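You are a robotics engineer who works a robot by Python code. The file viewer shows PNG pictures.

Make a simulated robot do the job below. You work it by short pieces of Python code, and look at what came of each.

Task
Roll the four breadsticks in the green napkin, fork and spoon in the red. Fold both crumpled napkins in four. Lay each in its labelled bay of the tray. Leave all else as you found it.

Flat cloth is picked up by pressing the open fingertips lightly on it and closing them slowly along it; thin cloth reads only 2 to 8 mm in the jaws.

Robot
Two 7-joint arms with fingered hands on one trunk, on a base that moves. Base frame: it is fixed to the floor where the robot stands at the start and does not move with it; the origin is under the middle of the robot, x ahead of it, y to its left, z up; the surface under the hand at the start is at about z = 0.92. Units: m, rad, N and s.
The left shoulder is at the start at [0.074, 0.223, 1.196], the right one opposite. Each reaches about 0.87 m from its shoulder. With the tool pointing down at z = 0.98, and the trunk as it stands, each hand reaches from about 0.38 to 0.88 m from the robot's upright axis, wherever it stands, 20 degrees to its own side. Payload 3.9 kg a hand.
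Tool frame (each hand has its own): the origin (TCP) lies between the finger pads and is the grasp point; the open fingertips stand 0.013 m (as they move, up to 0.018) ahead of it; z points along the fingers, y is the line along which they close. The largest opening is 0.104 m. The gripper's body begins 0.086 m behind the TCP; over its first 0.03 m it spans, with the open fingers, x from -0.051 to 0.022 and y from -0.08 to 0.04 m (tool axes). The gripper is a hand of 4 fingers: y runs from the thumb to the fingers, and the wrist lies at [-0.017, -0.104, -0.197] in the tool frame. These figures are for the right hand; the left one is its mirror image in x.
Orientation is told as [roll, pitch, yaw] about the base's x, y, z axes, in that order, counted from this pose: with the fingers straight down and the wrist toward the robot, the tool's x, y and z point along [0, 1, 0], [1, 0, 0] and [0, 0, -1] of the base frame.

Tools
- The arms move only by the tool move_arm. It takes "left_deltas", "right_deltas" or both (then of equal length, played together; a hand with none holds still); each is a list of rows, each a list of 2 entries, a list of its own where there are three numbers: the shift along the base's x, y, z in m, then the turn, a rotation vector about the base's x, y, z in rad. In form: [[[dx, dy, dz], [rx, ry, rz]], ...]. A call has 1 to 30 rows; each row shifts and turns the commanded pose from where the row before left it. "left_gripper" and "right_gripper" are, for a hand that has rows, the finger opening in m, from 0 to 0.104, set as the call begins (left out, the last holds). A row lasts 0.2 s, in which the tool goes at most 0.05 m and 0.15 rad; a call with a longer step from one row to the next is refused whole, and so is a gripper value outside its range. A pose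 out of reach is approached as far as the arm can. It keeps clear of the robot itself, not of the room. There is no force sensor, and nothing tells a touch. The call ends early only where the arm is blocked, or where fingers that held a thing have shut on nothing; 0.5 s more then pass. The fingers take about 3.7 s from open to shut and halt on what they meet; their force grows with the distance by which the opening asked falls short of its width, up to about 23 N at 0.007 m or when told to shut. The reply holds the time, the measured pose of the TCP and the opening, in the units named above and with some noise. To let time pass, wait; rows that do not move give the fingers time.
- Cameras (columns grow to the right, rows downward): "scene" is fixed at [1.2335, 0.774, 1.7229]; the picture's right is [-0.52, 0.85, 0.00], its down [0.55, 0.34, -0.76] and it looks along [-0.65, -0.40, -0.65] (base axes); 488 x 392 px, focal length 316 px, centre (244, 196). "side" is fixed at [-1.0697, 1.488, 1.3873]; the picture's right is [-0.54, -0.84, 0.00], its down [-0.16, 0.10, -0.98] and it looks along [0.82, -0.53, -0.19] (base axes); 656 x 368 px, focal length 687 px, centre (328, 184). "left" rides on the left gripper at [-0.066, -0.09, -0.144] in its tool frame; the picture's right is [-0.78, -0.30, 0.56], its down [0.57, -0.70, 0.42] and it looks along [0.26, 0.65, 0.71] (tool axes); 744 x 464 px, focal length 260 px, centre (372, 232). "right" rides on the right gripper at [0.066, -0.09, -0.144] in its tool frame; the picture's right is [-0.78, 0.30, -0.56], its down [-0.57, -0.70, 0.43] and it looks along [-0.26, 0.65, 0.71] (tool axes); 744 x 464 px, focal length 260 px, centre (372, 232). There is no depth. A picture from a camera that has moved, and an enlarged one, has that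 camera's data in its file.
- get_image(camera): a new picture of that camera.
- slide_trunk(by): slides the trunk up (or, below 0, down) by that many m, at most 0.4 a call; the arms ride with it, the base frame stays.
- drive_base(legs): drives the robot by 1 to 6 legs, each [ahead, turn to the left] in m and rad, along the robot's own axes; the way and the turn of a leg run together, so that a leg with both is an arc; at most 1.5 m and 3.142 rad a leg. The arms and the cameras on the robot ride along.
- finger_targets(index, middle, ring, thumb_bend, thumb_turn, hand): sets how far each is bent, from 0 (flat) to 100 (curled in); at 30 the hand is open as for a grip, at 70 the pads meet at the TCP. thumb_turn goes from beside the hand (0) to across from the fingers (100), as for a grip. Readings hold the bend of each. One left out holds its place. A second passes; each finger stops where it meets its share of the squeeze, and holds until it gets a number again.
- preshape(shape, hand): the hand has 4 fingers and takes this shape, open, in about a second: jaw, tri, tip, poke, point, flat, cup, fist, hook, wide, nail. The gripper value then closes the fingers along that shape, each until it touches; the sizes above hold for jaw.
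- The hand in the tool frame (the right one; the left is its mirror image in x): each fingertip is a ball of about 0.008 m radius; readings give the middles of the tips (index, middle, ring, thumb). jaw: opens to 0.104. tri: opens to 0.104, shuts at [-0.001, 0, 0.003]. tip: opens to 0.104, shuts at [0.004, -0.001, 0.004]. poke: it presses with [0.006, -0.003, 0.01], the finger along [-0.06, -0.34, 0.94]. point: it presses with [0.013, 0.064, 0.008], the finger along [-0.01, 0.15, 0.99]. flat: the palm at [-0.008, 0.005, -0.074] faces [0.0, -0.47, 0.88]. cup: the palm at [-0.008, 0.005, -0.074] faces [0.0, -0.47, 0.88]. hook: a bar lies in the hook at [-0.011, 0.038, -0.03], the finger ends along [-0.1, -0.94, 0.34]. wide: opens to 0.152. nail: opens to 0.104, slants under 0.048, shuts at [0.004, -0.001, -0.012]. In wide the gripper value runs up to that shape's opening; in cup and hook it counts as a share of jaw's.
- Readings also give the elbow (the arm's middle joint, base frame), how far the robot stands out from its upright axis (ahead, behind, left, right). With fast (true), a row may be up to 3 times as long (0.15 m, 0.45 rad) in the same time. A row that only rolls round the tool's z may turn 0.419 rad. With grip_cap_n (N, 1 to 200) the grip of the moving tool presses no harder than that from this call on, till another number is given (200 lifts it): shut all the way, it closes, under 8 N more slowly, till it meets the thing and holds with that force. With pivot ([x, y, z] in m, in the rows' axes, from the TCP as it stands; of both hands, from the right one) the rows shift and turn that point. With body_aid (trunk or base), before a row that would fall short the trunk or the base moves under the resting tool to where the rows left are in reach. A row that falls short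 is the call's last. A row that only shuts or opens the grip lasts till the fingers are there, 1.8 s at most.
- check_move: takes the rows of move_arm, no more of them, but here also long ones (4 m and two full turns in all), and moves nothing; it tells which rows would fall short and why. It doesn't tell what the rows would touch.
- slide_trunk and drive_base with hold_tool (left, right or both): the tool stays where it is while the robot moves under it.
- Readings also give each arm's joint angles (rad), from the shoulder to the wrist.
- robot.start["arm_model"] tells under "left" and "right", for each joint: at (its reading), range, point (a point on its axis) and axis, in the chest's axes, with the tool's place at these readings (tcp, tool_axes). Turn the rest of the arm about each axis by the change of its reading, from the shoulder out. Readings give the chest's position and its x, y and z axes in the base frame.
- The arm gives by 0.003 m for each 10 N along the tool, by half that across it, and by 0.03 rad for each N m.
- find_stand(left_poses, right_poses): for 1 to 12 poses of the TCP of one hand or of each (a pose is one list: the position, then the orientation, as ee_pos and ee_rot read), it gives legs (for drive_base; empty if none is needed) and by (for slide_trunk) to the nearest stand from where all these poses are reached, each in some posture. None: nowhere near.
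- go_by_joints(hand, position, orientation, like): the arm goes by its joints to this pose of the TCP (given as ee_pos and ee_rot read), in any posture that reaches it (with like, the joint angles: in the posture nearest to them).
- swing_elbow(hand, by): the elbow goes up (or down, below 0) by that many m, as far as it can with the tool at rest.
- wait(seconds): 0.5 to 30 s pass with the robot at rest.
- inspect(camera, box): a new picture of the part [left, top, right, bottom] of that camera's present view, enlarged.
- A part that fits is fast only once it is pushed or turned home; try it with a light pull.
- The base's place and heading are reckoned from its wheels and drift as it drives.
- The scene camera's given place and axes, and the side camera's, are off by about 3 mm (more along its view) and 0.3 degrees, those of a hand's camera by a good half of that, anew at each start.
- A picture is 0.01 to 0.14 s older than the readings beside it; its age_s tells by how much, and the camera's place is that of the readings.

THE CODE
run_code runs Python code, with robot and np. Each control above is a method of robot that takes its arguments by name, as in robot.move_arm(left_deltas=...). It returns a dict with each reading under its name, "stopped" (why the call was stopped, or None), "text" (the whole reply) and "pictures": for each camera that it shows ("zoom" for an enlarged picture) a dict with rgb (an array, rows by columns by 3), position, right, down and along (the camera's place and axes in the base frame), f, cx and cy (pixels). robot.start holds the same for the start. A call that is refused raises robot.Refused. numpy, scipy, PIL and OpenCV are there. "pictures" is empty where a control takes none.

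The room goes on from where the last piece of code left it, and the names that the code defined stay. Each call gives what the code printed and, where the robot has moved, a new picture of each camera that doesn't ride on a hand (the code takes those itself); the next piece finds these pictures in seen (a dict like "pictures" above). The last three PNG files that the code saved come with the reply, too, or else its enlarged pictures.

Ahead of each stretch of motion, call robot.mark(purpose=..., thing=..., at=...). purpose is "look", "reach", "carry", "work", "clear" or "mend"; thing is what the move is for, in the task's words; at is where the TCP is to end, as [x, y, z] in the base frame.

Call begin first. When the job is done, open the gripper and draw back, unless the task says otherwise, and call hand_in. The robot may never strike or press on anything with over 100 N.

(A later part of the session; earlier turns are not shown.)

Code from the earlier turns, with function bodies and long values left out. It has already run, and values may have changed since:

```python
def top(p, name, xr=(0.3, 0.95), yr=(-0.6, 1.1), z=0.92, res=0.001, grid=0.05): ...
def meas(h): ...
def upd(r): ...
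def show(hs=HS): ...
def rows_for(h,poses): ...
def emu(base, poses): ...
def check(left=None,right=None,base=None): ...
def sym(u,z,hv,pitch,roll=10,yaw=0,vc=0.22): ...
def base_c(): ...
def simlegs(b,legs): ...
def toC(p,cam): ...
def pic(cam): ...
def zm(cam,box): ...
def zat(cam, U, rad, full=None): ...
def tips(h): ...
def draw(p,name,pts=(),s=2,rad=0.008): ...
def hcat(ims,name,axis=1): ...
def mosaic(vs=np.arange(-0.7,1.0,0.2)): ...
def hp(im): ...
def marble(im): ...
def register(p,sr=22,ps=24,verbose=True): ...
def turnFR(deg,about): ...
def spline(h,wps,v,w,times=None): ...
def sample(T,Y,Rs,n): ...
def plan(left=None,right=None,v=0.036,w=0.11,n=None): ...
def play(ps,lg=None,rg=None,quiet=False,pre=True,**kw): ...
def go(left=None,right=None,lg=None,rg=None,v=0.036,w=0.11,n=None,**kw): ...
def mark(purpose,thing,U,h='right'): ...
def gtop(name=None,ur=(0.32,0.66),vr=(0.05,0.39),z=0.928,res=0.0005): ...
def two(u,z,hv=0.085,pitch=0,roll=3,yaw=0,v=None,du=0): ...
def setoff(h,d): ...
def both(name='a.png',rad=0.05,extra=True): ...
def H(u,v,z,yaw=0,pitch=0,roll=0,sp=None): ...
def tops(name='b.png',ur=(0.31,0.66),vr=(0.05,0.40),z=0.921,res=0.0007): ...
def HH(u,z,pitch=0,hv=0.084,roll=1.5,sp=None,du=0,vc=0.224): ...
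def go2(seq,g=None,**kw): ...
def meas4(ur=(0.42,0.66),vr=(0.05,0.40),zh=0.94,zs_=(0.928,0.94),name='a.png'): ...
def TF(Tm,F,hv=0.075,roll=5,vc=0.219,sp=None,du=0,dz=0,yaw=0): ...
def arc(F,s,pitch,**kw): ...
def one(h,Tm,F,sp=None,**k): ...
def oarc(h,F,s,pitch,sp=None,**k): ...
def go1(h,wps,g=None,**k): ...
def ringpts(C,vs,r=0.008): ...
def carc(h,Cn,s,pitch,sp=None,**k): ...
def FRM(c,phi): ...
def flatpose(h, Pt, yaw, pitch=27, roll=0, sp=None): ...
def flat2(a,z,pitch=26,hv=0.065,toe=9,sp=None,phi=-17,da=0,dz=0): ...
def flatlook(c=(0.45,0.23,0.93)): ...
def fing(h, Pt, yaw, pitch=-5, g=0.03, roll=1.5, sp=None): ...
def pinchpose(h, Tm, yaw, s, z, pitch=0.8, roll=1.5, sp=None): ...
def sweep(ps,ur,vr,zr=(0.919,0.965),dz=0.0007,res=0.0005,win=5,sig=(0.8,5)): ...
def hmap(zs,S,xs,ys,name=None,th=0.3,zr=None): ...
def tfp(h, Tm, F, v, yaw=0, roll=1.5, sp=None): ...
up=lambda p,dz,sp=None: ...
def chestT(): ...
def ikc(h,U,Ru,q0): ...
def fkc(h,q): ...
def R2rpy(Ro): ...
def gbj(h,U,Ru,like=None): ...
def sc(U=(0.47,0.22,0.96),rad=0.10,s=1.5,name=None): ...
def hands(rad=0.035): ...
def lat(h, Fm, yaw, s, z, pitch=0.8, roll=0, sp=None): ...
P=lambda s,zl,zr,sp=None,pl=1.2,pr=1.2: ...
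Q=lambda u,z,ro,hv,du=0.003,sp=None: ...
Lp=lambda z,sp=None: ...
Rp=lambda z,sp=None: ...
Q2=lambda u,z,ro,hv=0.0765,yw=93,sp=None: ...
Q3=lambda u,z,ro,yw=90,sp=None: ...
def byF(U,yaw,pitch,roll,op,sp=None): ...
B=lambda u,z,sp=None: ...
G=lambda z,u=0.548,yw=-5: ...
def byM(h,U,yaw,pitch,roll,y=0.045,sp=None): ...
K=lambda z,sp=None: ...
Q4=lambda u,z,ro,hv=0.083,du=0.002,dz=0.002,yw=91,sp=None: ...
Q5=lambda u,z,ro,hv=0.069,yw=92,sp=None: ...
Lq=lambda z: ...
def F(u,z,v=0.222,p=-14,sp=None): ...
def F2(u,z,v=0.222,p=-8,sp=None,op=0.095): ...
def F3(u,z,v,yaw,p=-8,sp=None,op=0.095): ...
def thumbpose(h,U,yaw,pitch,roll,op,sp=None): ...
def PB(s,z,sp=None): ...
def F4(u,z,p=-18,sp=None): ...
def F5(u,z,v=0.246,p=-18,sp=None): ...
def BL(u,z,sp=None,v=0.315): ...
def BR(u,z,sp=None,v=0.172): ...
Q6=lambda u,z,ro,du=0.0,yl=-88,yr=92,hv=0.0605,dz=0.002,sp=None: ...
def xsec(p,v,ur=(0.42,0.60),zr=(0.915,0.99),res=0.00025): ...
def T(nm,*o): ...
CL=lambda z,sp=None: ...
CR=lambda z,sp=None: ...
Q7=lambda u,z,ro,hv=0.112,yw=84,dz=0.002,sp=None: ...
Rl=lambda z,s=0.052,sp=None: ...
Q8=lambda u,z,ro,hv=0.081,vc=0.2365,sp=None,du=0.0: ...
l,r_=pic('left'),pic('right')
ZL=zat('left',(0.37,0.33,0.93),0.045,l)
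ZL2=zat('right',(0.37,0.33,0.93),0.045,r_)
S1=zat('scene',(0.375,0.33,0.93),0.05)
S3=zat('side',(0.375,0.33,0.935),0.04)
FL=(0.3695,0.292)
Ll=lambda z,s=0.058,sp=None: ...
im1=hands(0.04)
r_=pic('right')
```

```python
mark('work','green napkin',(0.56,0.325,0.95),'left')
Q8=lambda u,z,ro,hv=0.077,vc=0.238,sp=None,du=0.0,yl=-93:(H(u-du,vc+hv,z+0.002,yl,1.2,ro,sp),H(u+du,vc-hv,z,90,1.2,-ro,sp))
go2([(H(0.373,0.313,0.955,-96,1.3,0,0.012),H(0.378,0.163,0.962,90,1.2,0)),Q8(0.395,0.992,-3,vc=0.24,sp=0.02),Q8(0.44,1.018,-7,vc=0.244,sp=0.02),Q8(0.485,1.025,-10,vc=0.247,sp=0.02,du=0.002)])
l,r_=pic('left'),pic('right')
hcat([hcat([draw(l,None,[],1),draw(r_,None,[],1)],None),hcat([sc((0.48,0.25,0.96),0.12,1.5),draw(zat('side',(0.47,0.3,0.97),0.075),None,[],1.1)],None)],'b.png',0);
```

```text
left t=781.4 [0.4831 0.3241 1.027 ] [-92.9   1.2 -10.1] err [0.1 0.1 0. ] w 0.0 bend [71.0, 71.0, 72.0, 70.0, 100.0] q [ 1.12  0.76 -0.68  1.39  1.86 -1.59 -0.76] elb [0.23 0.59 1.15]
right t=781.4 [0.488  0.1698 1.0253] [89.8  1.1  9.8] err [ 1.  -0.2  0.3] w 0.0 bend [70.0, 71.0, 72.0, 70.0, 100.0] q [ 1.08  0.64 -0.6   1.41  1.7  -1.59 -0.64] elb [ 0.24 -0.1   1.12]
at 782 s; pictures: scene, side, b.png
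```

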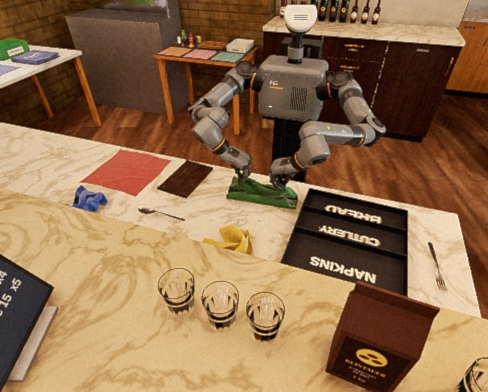

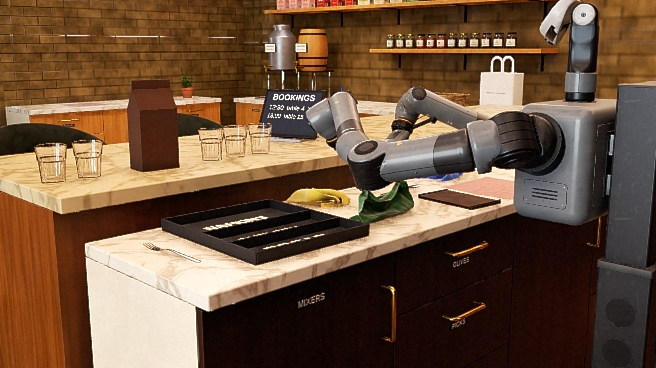

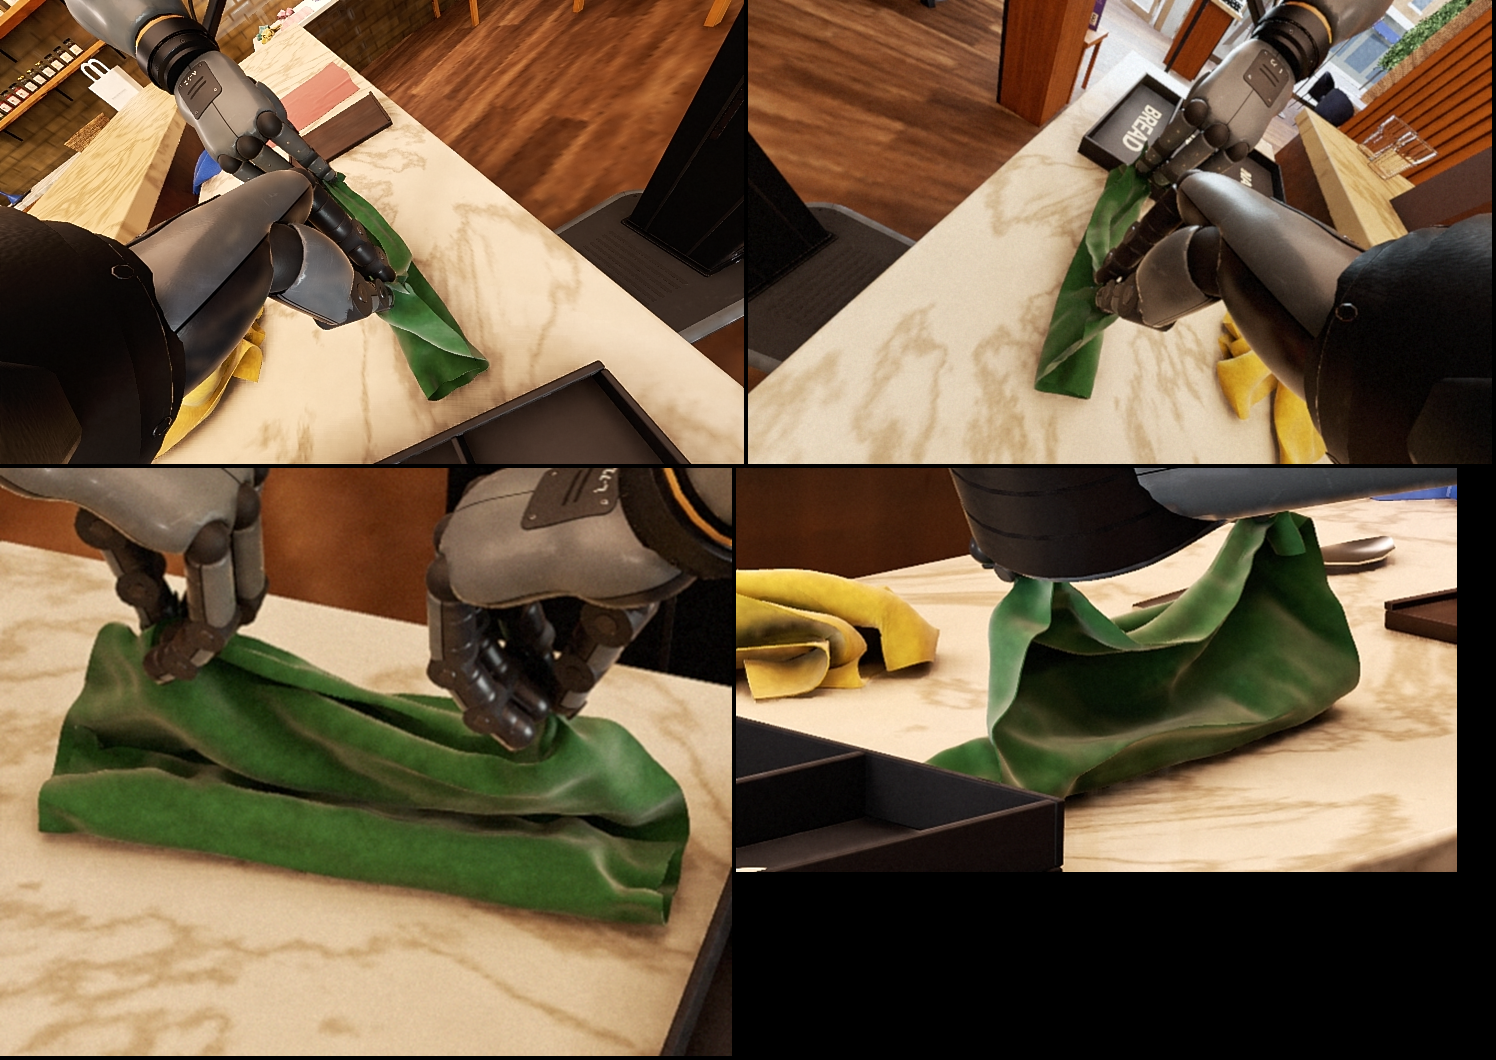

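```python
go2([Q8(0.52,1.016,-11,0.084,0.248,0.02,0.004),Q8(0.552,0.995,-9,0.087,0.248,0.02,0.005),Q8(0.570,0.968,-6,0.087,0.248,0.015,0.005)])
l,r_=pic('left'),pic('right')
hcat([hcat([draw(zat('left',(0.51,0.34,0.94),0.06,l),None,[],1),draw(zat('right',(0.52,0.15,0.94),0.06,r_),None,[],1)],None),hcat([sc((0.52,0.25,0.95),0.12,1.5),draw(zat('side',(0.51,0.32,0.95),0.06),None,[],1.1)],None)],'b.png',0);
hcat([top(l,None,(0.42,0.62),(0.08,0.42),0.93,0.0005,0.02),top(r_,None,(0.42,0.62),(0.08,0.42),0.93,0.0005,0.02)],'a.png');
```

```text
left t=786.8 [0.5644 0.3344 0.9696] [-93.    1.1  -6.1] err [-0.6 -0.6 -0.4] w 0.0 bend [70.0, 72.0, 72.0, 70.0, 100.0] q [ 1.26  0.51 -0.73  0.8   1.73 -1.57 -1.14] elb [0.26 0.51 1.16]
right t=786.8 [0.5758 0.1608 0.9676] [90.   1.1  6.1] err [ 0.8 -0.2 -0.4] w 0.0 bend [70.0, 71.0, 72.0, 70.0, 100.0] q [ 1.29  0.39 -0.65  0.72  1.61 -1.54 -1.07] elb [ 0.27 -0.01  1.16]
at 787 s; pictures: scene, side, b.png, a.png
```

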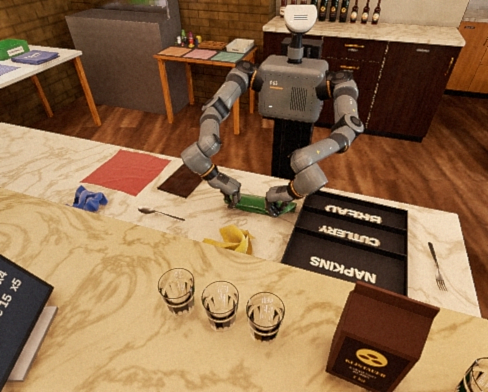

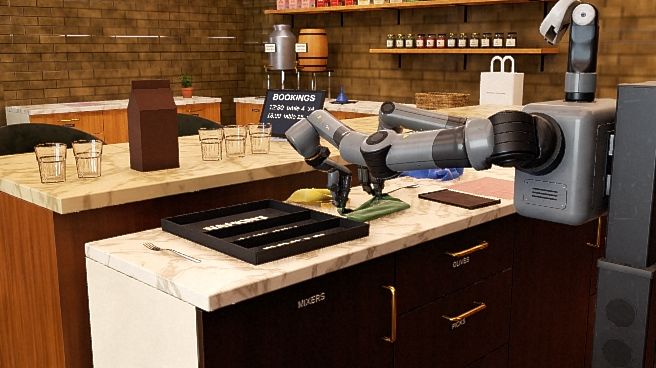

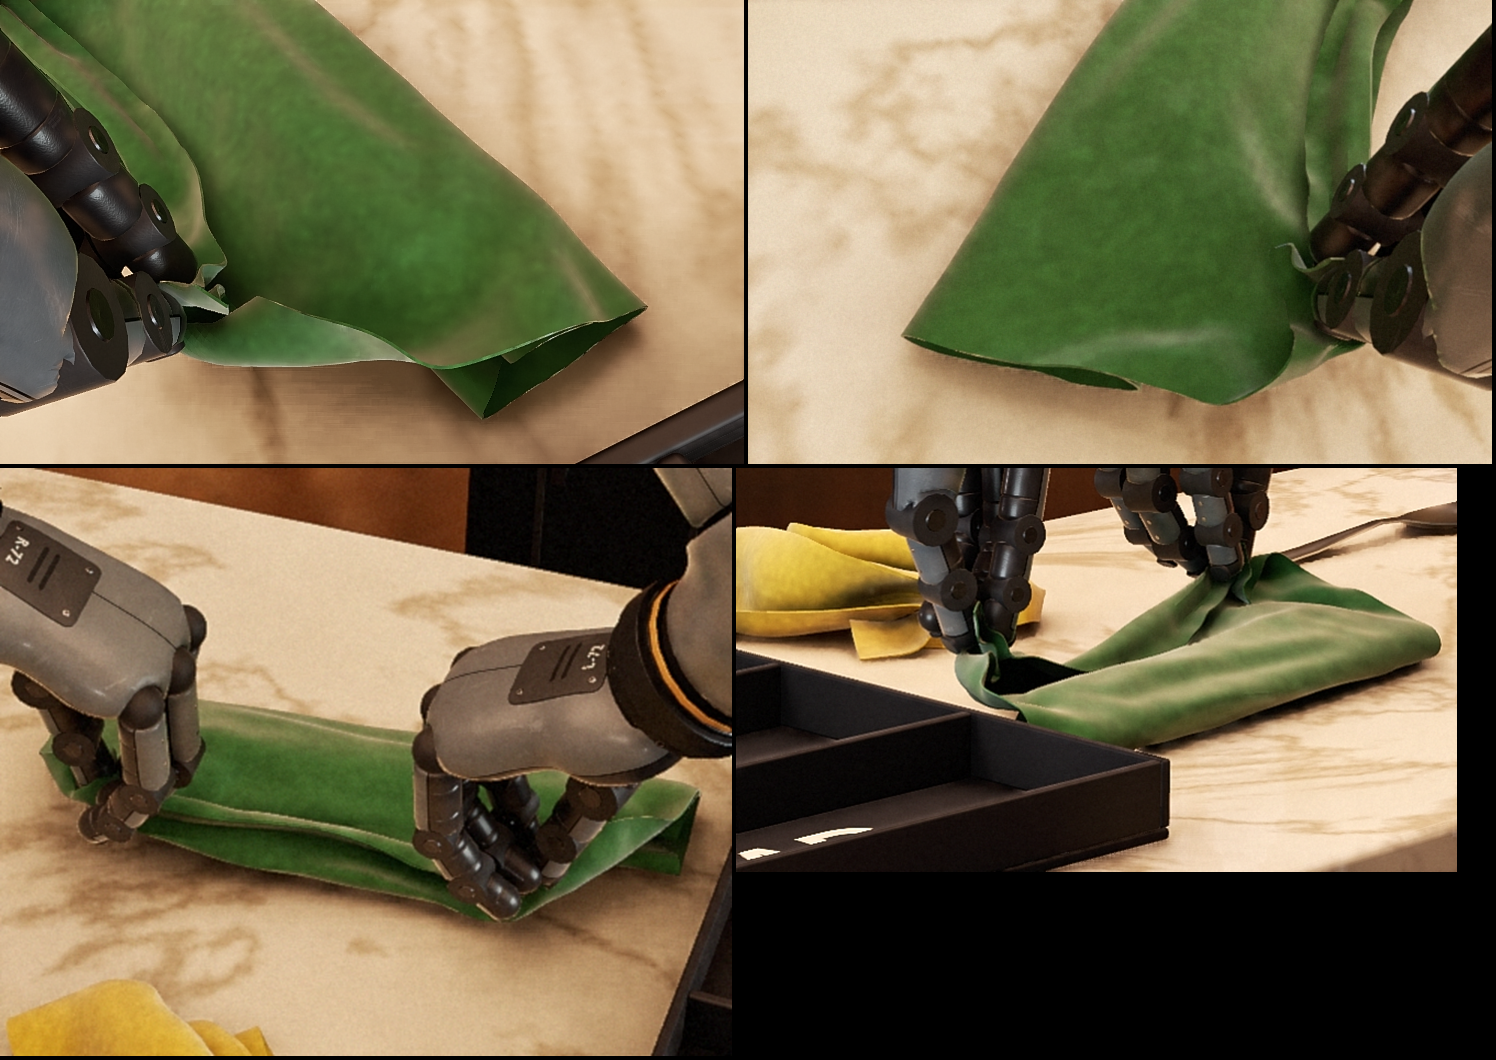

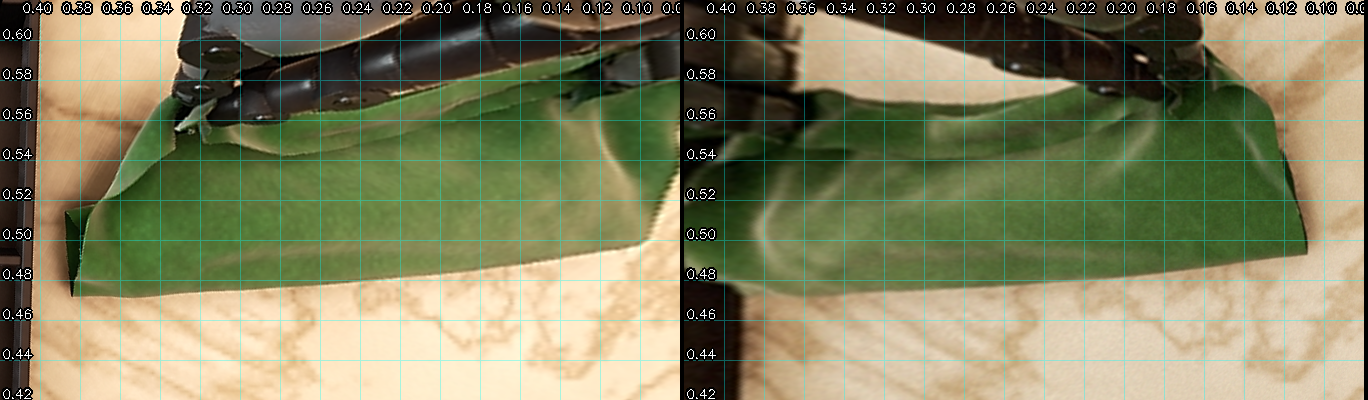

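```python
go2([Q8(0.568,0.943,-4,0.087,0.248,0.01,0.006)])
mark('clear','green napkin',(0.55,0.345,0.99),'left')
go2([Q8(0.568,0.943,-4,0.094,0.248,0.01,0.006)],0.028,n=5)
go2([(H(0.567,0.344,0.975,-90,1.2,-2,0.02),H(0.578,0.152,0.973,88,1.2,2,0.02)),(H(0.535,0.345,1.0,-55,0,0),H(0.545,0.14,0.995,50,0,0)),(H(0.50,0.345,1.0,-18,0,-2),H(0.515,0.125,0.99,12,0,2))],0.065)
meas4((0.42,0.62),(0.06,0.42),0.935,(0.925,0.94),'a.png')
l,r_=pic('left'),pic('right')
hcat([hcat([draw(l,None,[],1),draw(r_,None,[],1)],None),hcat([sc((0.52,0.25,0.93),0.12,1.5),draw(zat('side',(0.51,0.32,0.95),0.06),None,[],1.1)],None)],'b.png',0);
```

```text
left t=791.3 [0.5622 0.3348 0.9452] [-93.    1.2  -4.1] err [ 0.2 -0.2  0.2] w 0.0 bend [70.0, 72.0, 72.0, 70.0, 100.0] q [ 1.21  0.55 -0.77  0.88  1.75 -1.5  -1.14] elb [0.26 0.52 1.14]
right t=791.3 [0.5747 0.1605 0.9426] [90.   1.3  4. ] err [ 0.7 -0.5 -0.4] w 0.0 bend [70.0, 71.0, 72.0, 70.0, 100.0] q [ 1.21  0.42 -0.65  0.82  1.58 -1.48 -1.07] elb [ 0.26 -0.02  1.14]
left t=793.0 [0.5625 0.342  0.9447] [-93.    1.2  -4.1] err [ 0.5  0.  -0.3] w 0.0308 bend [59.0, 59.0, 59.0, 58.0, 100.0] q [ 1.2   0.56 -0.77  0.88  1.75 -1.5  -1.16] elb [0.26 0.53 1.14]
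right t=793.0 [0.5748 0.1536 0.9425] [90.   1.3  4. ] err [ 0.8 -0.4 -0.5] w 0.0272 bend [59.0, 59.0, 60.0, 60.0, 100.0] q [ 1.21  0.43 -0.65  0.82  1.58 -1.49 -1.08] elb [ 0.26 -0.03  1.14]
left t=796.4 [0.4998 0.3449 1.0003] [-17.9   0.1  -2.1] err [-0.2 -0.1  0.3] w 0.0614 bend [46.0, 45.0, 45.0, 48.0, 100.0] q [ 0.89  1.01 -0.83  2.    0.92 -1.23  0.81] elb [0.17 0.66 1.13]
right t=796.4 [0.5154 0.1248 0.9897] [12.  -0.   2.2] err [ 0.4 -0.2 -0.3] w 0.064 bend [45.0, 45.0, 45.0, 46.0, 99.0] q [ 0.82  0.8  -0.73  1.92  0.74 -1.39  0.84] elb [ 0.19 -0.15  1.08]
at 796 s; pictures: scene, side, a.png, b.png
```

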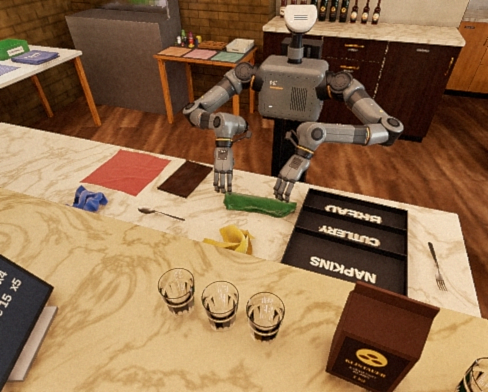

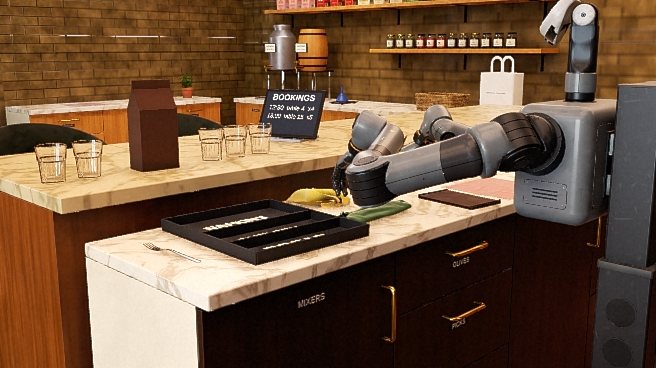

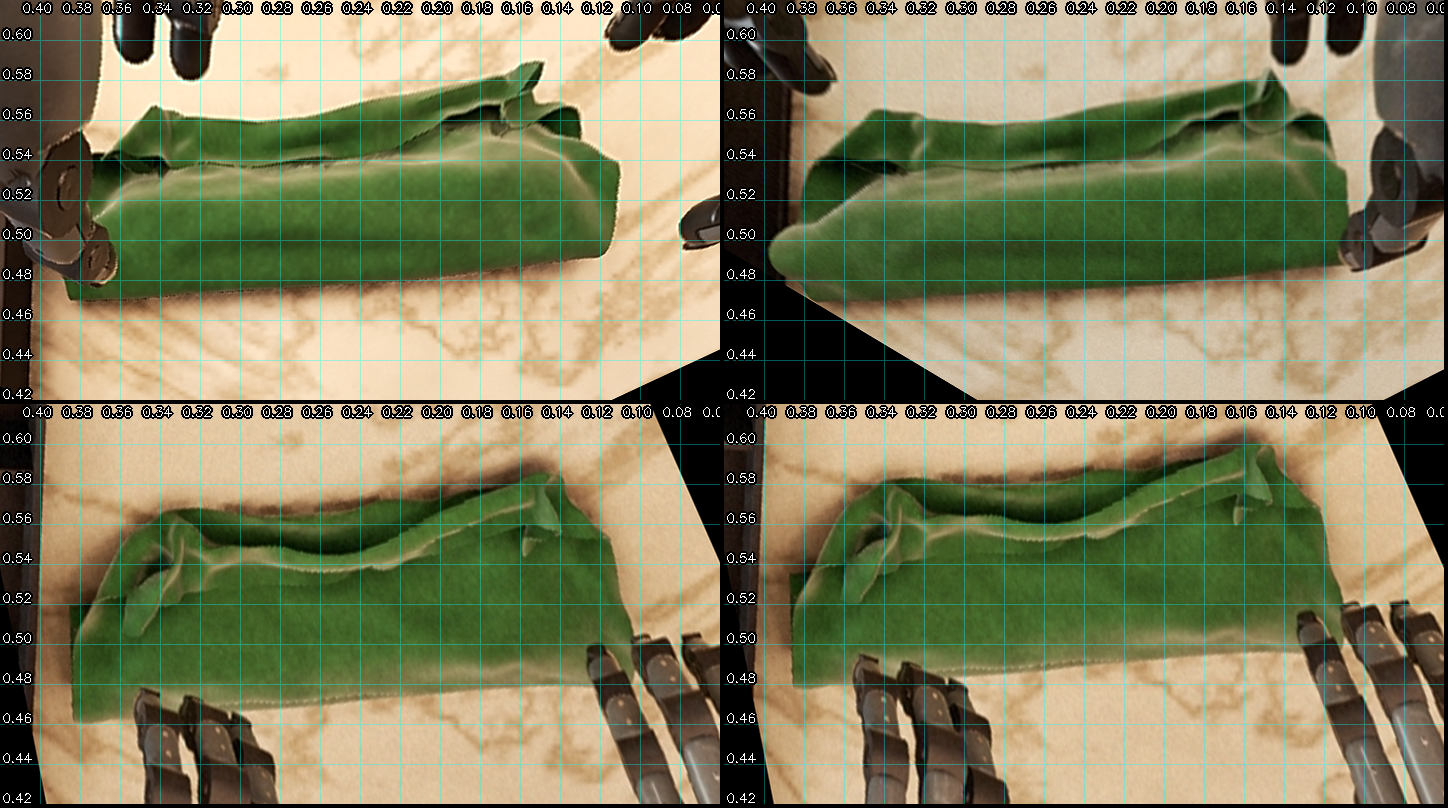

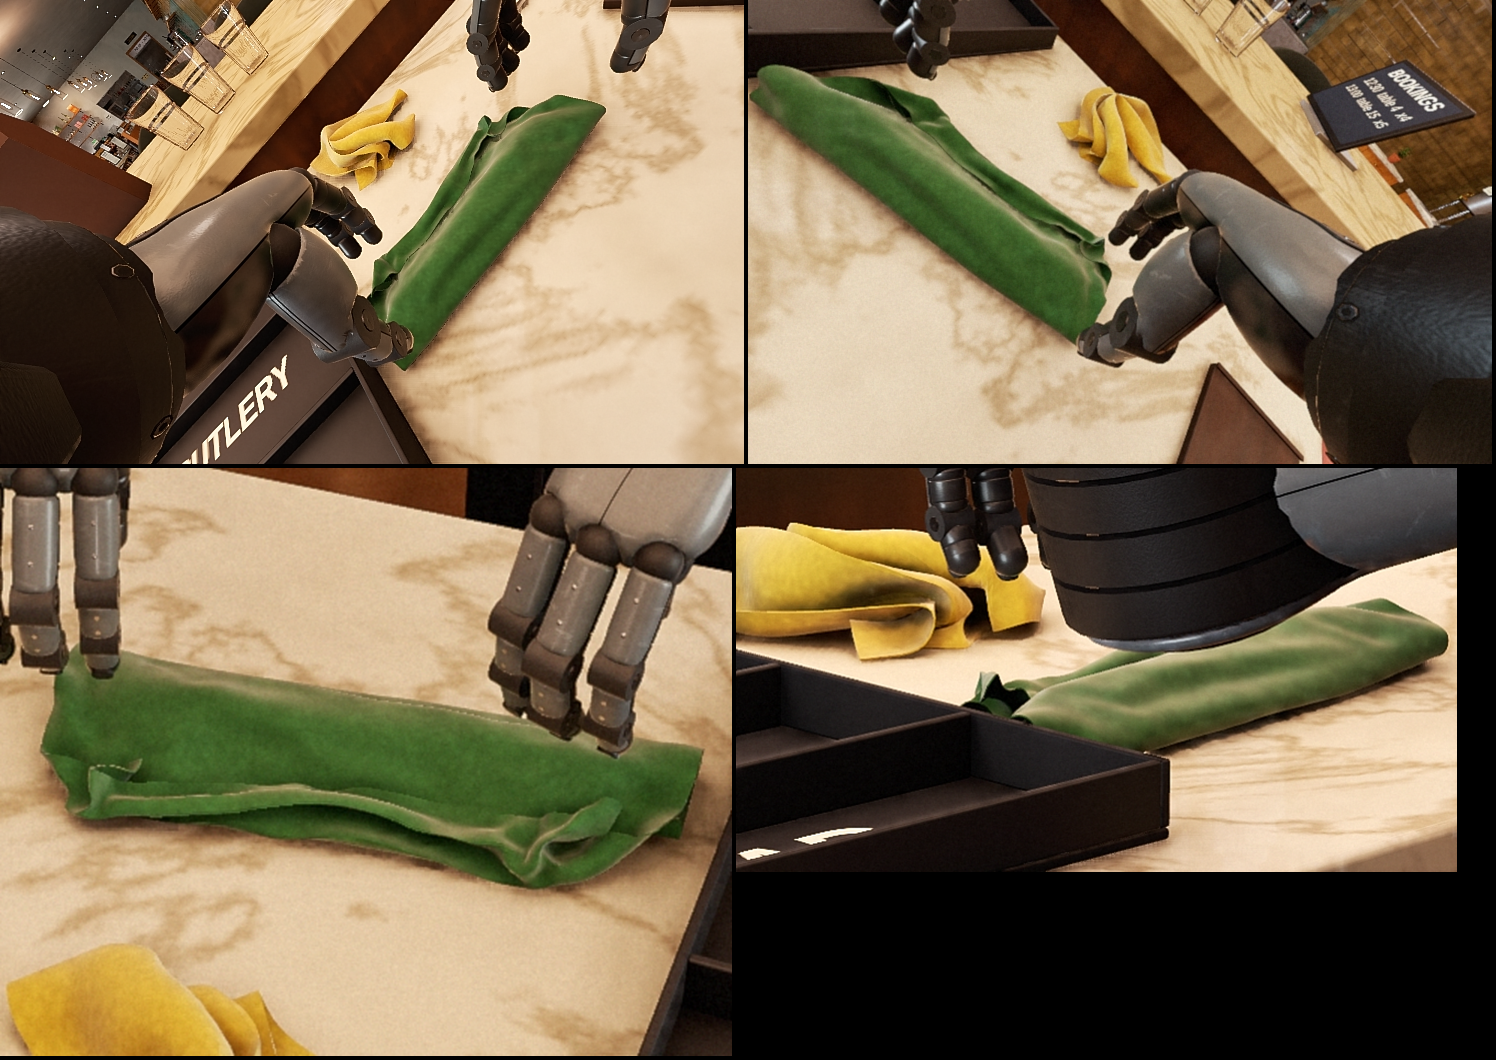

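```python
mark('reach','green roll',(0.5135,0.119,0.934),'right')
ER=lambda z,sp=None,v=0.119:H(0.5135,v,z,4,1,3,sp)
go1('right',[ER(0.965),ER(0.9345,0.012)],0.058)
print(np.round(tips('right'),4))
l,r_=pic('left'),pic('right')
hcat([hcat([draw(zat('right',(0.5135,0.125,0.935),0.04,r_),None,[],1),draw(zat('left',(0.5135,0.125,0.935),0.045,l),None,[],1)],None),sc((0.52,0.14,0.93),0.06,1.5)],'b.png',0);
```

```text
right t=797.7 [0.5132 0.1193 0.9348] [4.1 1.2 2.9] err [-0.3  0.3  0.3] w 0.058 bend [47.0, 48.0, 48.0, 48.0, 100.0] q [ 0.72  0.77 -0.8   1.91  0.55 -1.34  1.  ] elb [ 0.17 -0.15  1.05]
[[0.5497 0.1315 0.932 ]
 [0.5503 0.111  0.9304]
 [0.5531 0.0894 0.9337]
 [0.4763 0.1169 0.9308]]
at 798 s; pictures: scene, side, b.png
```

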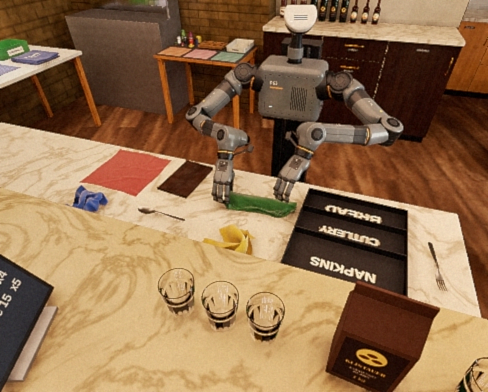

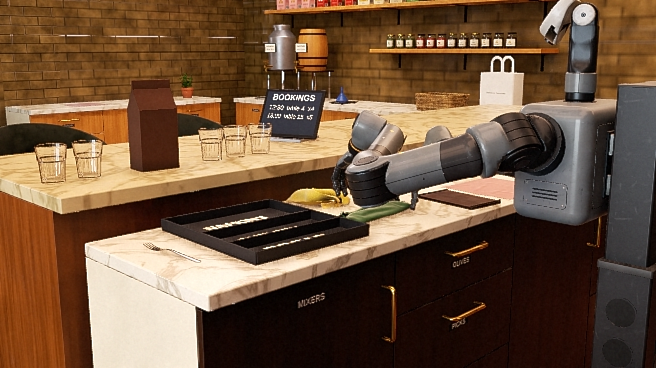

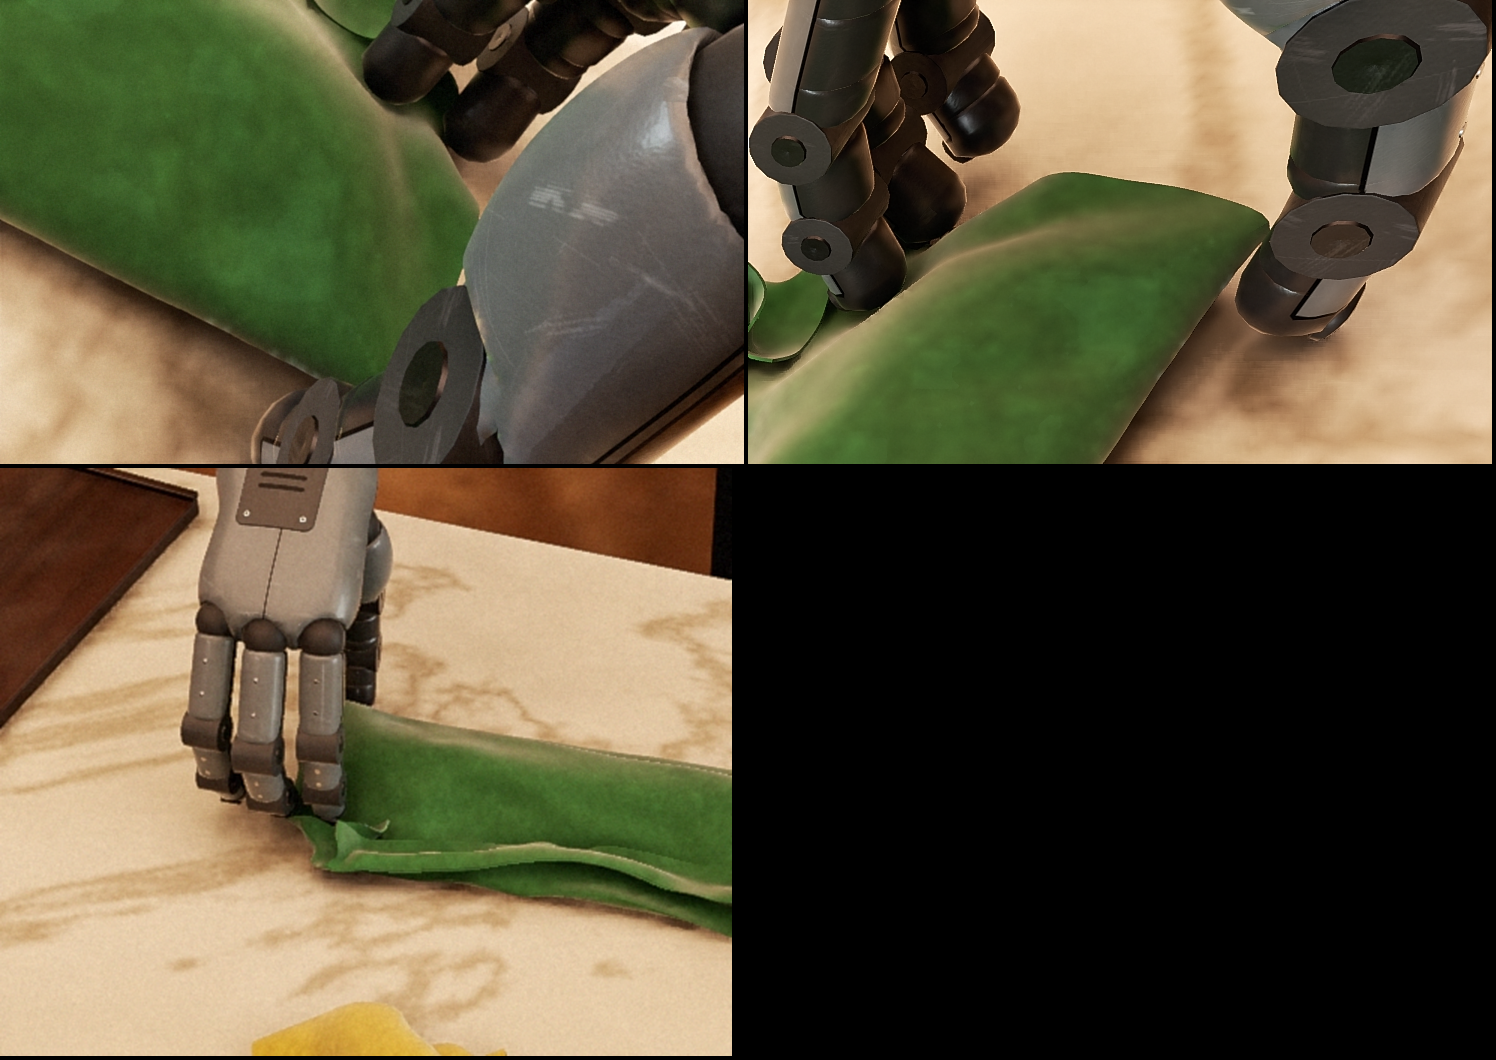

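```python
go1('right',[H(0.5135,0.1215,0.9350,4,1,3)],0.0,n=11,grip_cap_n=14)
print(np.round(tips('right'),4))
l,r_=pic('left'),pic('right')
hcat([hcat([draw(zat('right',(0.5135,0.125,0.94),0.04,r_),None,[],1),draw(zat('left',(0.5135,0.125,0.94),0.045,l),None,[],1)],None),hcat([sc((0.52,0.14,0.93),0.06,1.5),draw(zat('side',(0.51,0.15,0.945),0.04),None,[],1.1)],None)],'b.png',0);
```

```text
right t=802.5 [0.5139 0.1214 0.935 ] [4.1 1.2 2.9] err [ 0.4 -0.1 -0. ] w 0.0 bend [70.0, 71.0, 72.0, 70.0, 100.0] q [ 0.72  0.76 -0.8   1.9   0.55 -1.34  1.  ] elb [ 0.17 -0.15  1.05]
[[0.5158 0.1285 0.9313]
 [0.5158 0.1098 0.9308]
 [0.5162 0.0926 0.9328]
 [0.5017 0.1192 0.9305]]
at 803 s; pictures: scene, side, b.png
```

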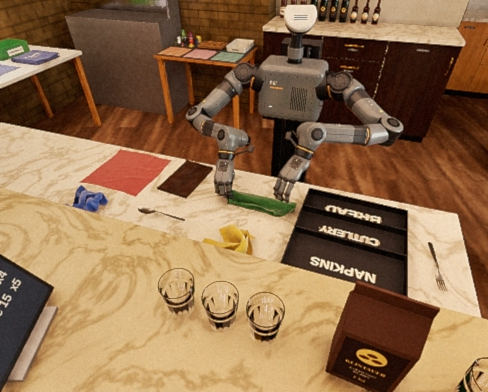

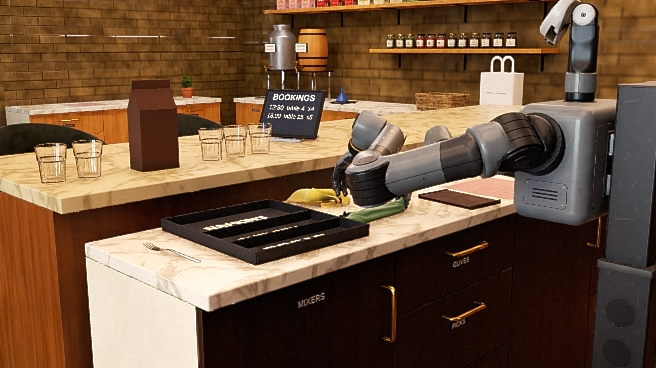

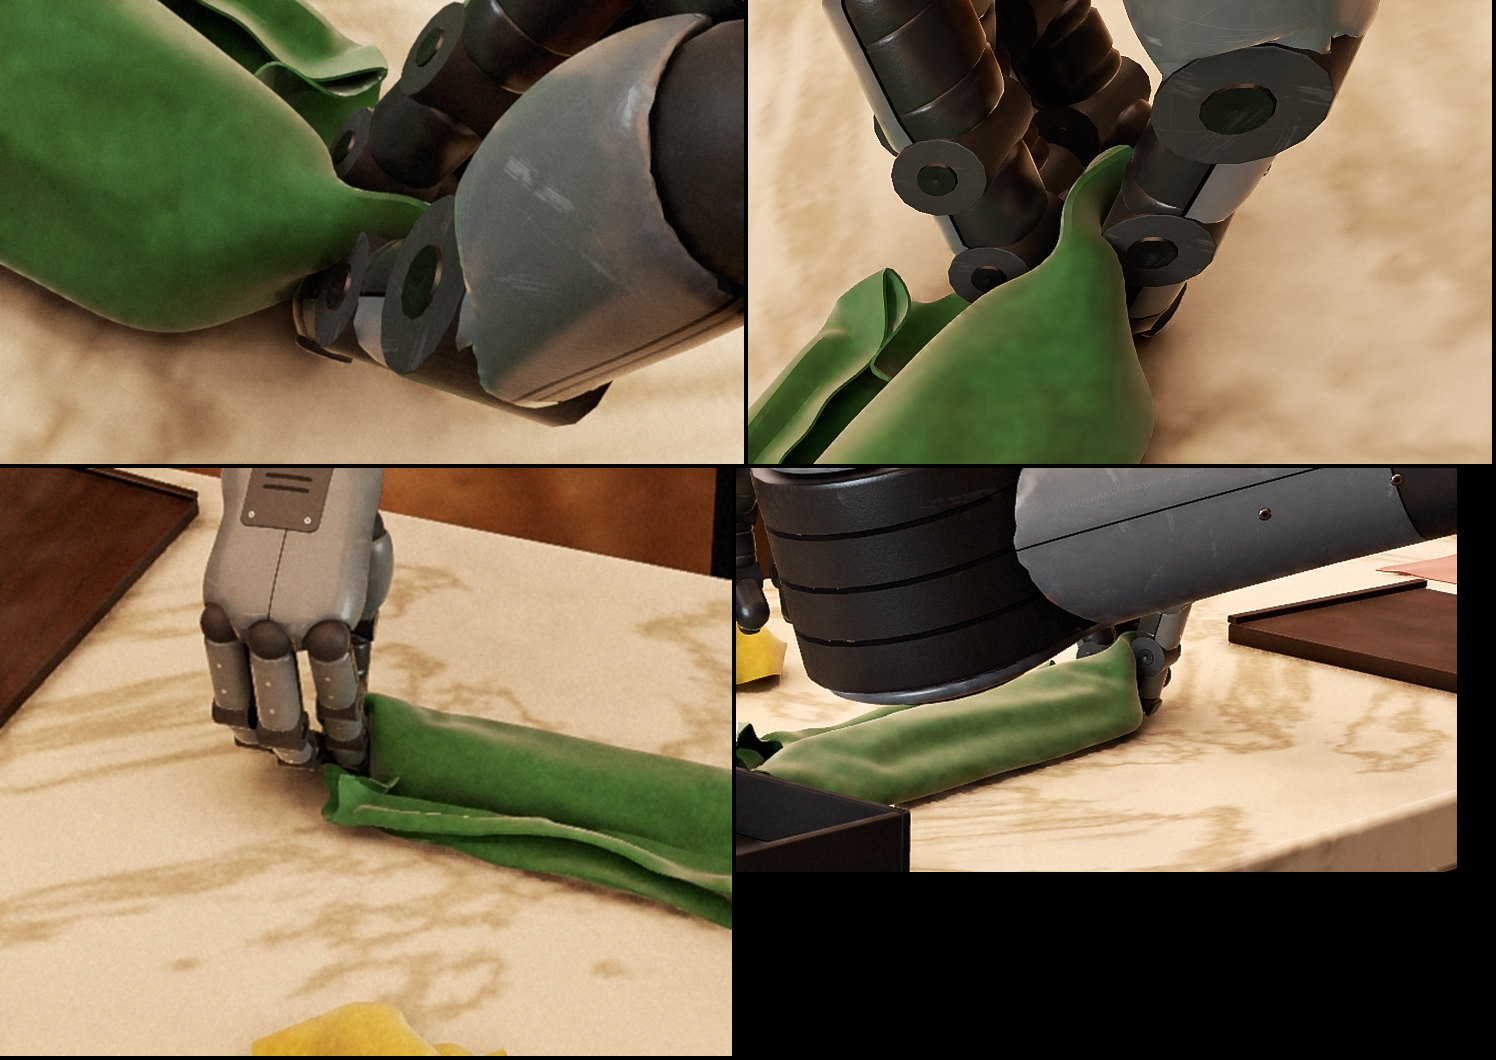

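```python
mark('carry','green roll',(0.51,0.0915,0.942),'right')
go(right=[H(0.5125,0.116,0.940,4,1,3,0.006),H(0.510,0.0915,0.943,3,1,3,0.008)],left=[H(0.498,0.343,0.99,-8,0,-3),H(0.495,0.341,0.98,2,1,-3)],lg=0.058,grip_cap_n=20)
meas4((0.42,0.62),(0.06,0.42),0.935,(0.925,0.94),'a.png')
l,r_=pic('left'),pic('right')
hcat([hcat([draw(zat('left',(0.495,0.335,0.935),0.045,l),None,[],1),draw(zat('right',(0.495,0.335,0.935),0.045,r_),None,[],1)],None),hcat([sc((0.52,0.22,0.93),0.12,1.5),draw(zat('right',(0.51,0.10,0.94),0.04,r_),None,[],1)],None)],'b.png',0);
```

```text
left t=804.0 [0.4946 0.3414 0.9797] [ 2.1  1.1 -2.9] err [-0.4  0.4 -0.3] w 0.057 bend [48.0, 48.0, 47.0, 50.0, 100.0] q [ 0.86  0.93 -0.89  2.04  0.66 -1.4   1.21] elb [0.18 0.64 1.11]
right t=804.0 [0.5101 0.0914 0.9431] [3.  0.8 2.8] err [ 0.1 -0.1  0.1] w 0.0 bend [70.0, 71.0, 72.0, 70.0, 100.0] q [ 0.68  0.83 -0.74  1.95  0.59 -1.34  0.97] elb [ 0.16 -0.17  1.06]
at 804 s; pictures: scene, side, a.png, b.png
```

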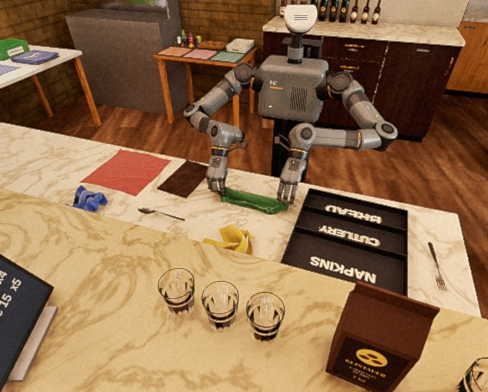

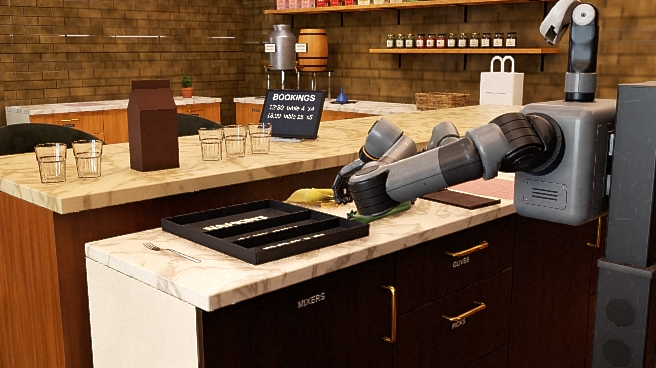

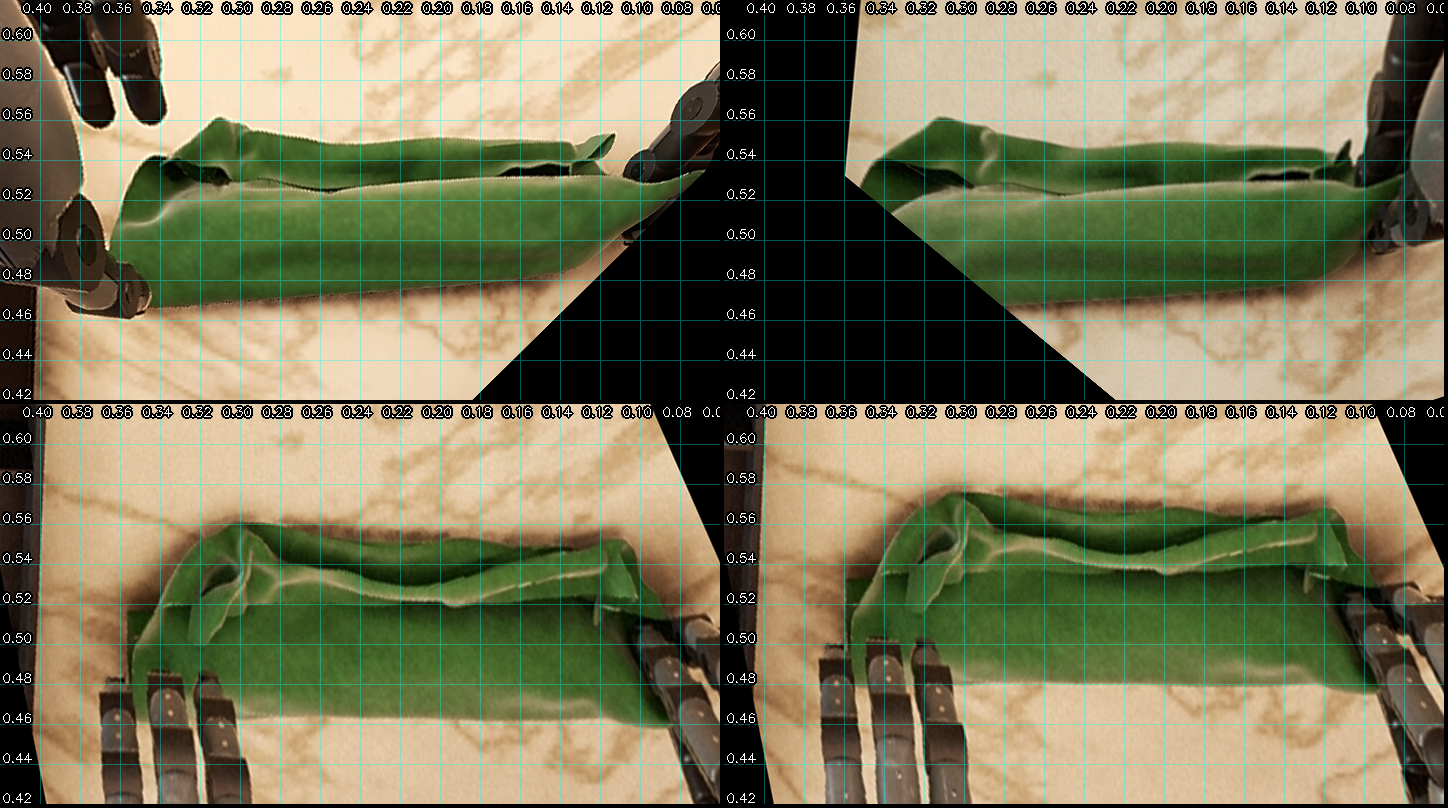

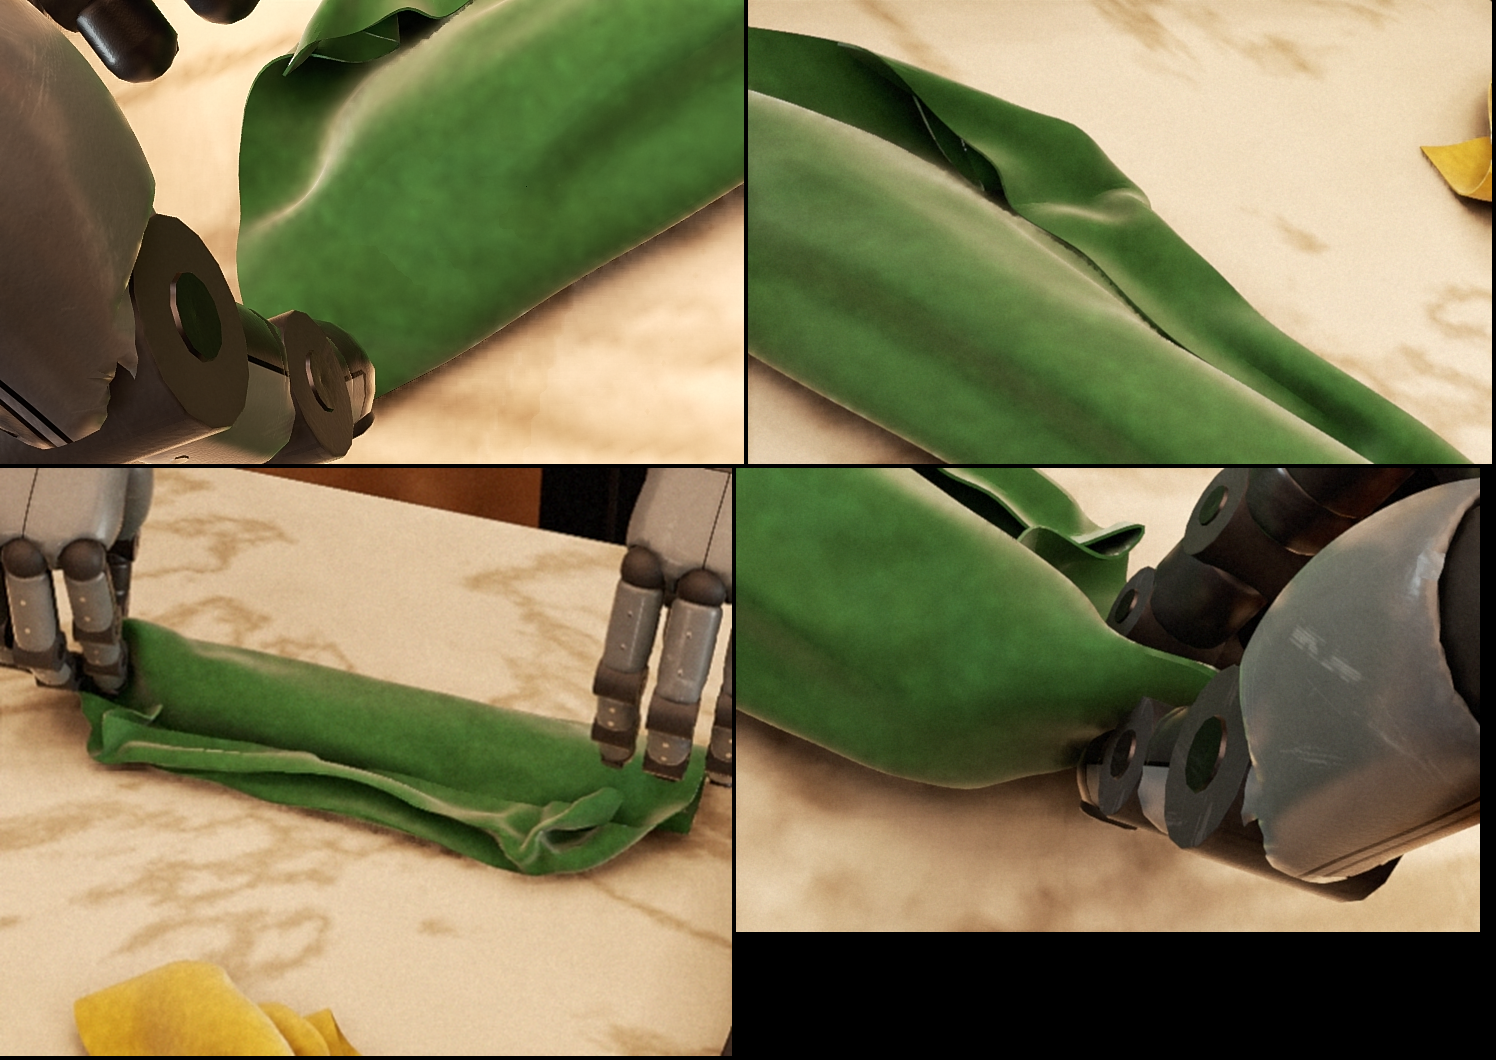

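```python
mark('reach','green roll',(0.491,0.343,0.935),'left')
EL=lambda z,sp=None,v=0.343:H(0.491,v,z,3,1.5,-3,sp)
go1('left',[EL(0.96),EL(0.9335,0.012)],0.056)
print(np.round(tips('left'),4))
im1=hcat([draw(zat('left',(0.491,0.335,0.935),0.04),None,[],1),sc((0.495,0.335,0.93),0.06,1.2)],None)
go1('left',[EL(0.9340)],0.0,n=11,grip_cap_n=14)
print(np.round(tips('left'),4))
hcat([im1,hcat([draw(zat('left',(0.491,0.335,0.94),0.04),None,[],1),sc((0.495,0.335,0.93),0.06,1.2)],None)],'b.png',0);
```

```text
left t=805.1 [0.4909 0.3426 0.9337] [ 2.9  1.6 -3.1] err [-0.1 -0.4  0.2] w 0.056 bend [48.0, 48.0, 48.0, 50.0, 100.0] q [ 0.78  0.92 -0.94  2.01  0.55 -1.33  1.25] elb [0.16 0.64 1.08]
[[0.5277 0.3337 0.9316]
 [0.5264 0.3555 0.9297]
 [0.5256 0.3775 0.9329]
 [0.454  0.3408 0.9299]]
left t=809.6 [0.4912 0.3426 0.9346] [ 2.9  1.6 -3.1] err [ 0.2 -0.4  0.6] w 0.0 bend [68.0, 70.0, 72.0, 70.0, 100.0] q [ 0.78  0.92 -0.94  2.01  0.55 -1.33  1.25] elb [0.17 0.64 1.09]
[[0.4967 0.3353 0.9301]
 [0.4946 0.3533 0.9286]
 [0.4909 0.3716 0.9317]
 [0.4798 0.3417 0.9308]]
at 810 s; pictures: scene, side, b.png
```

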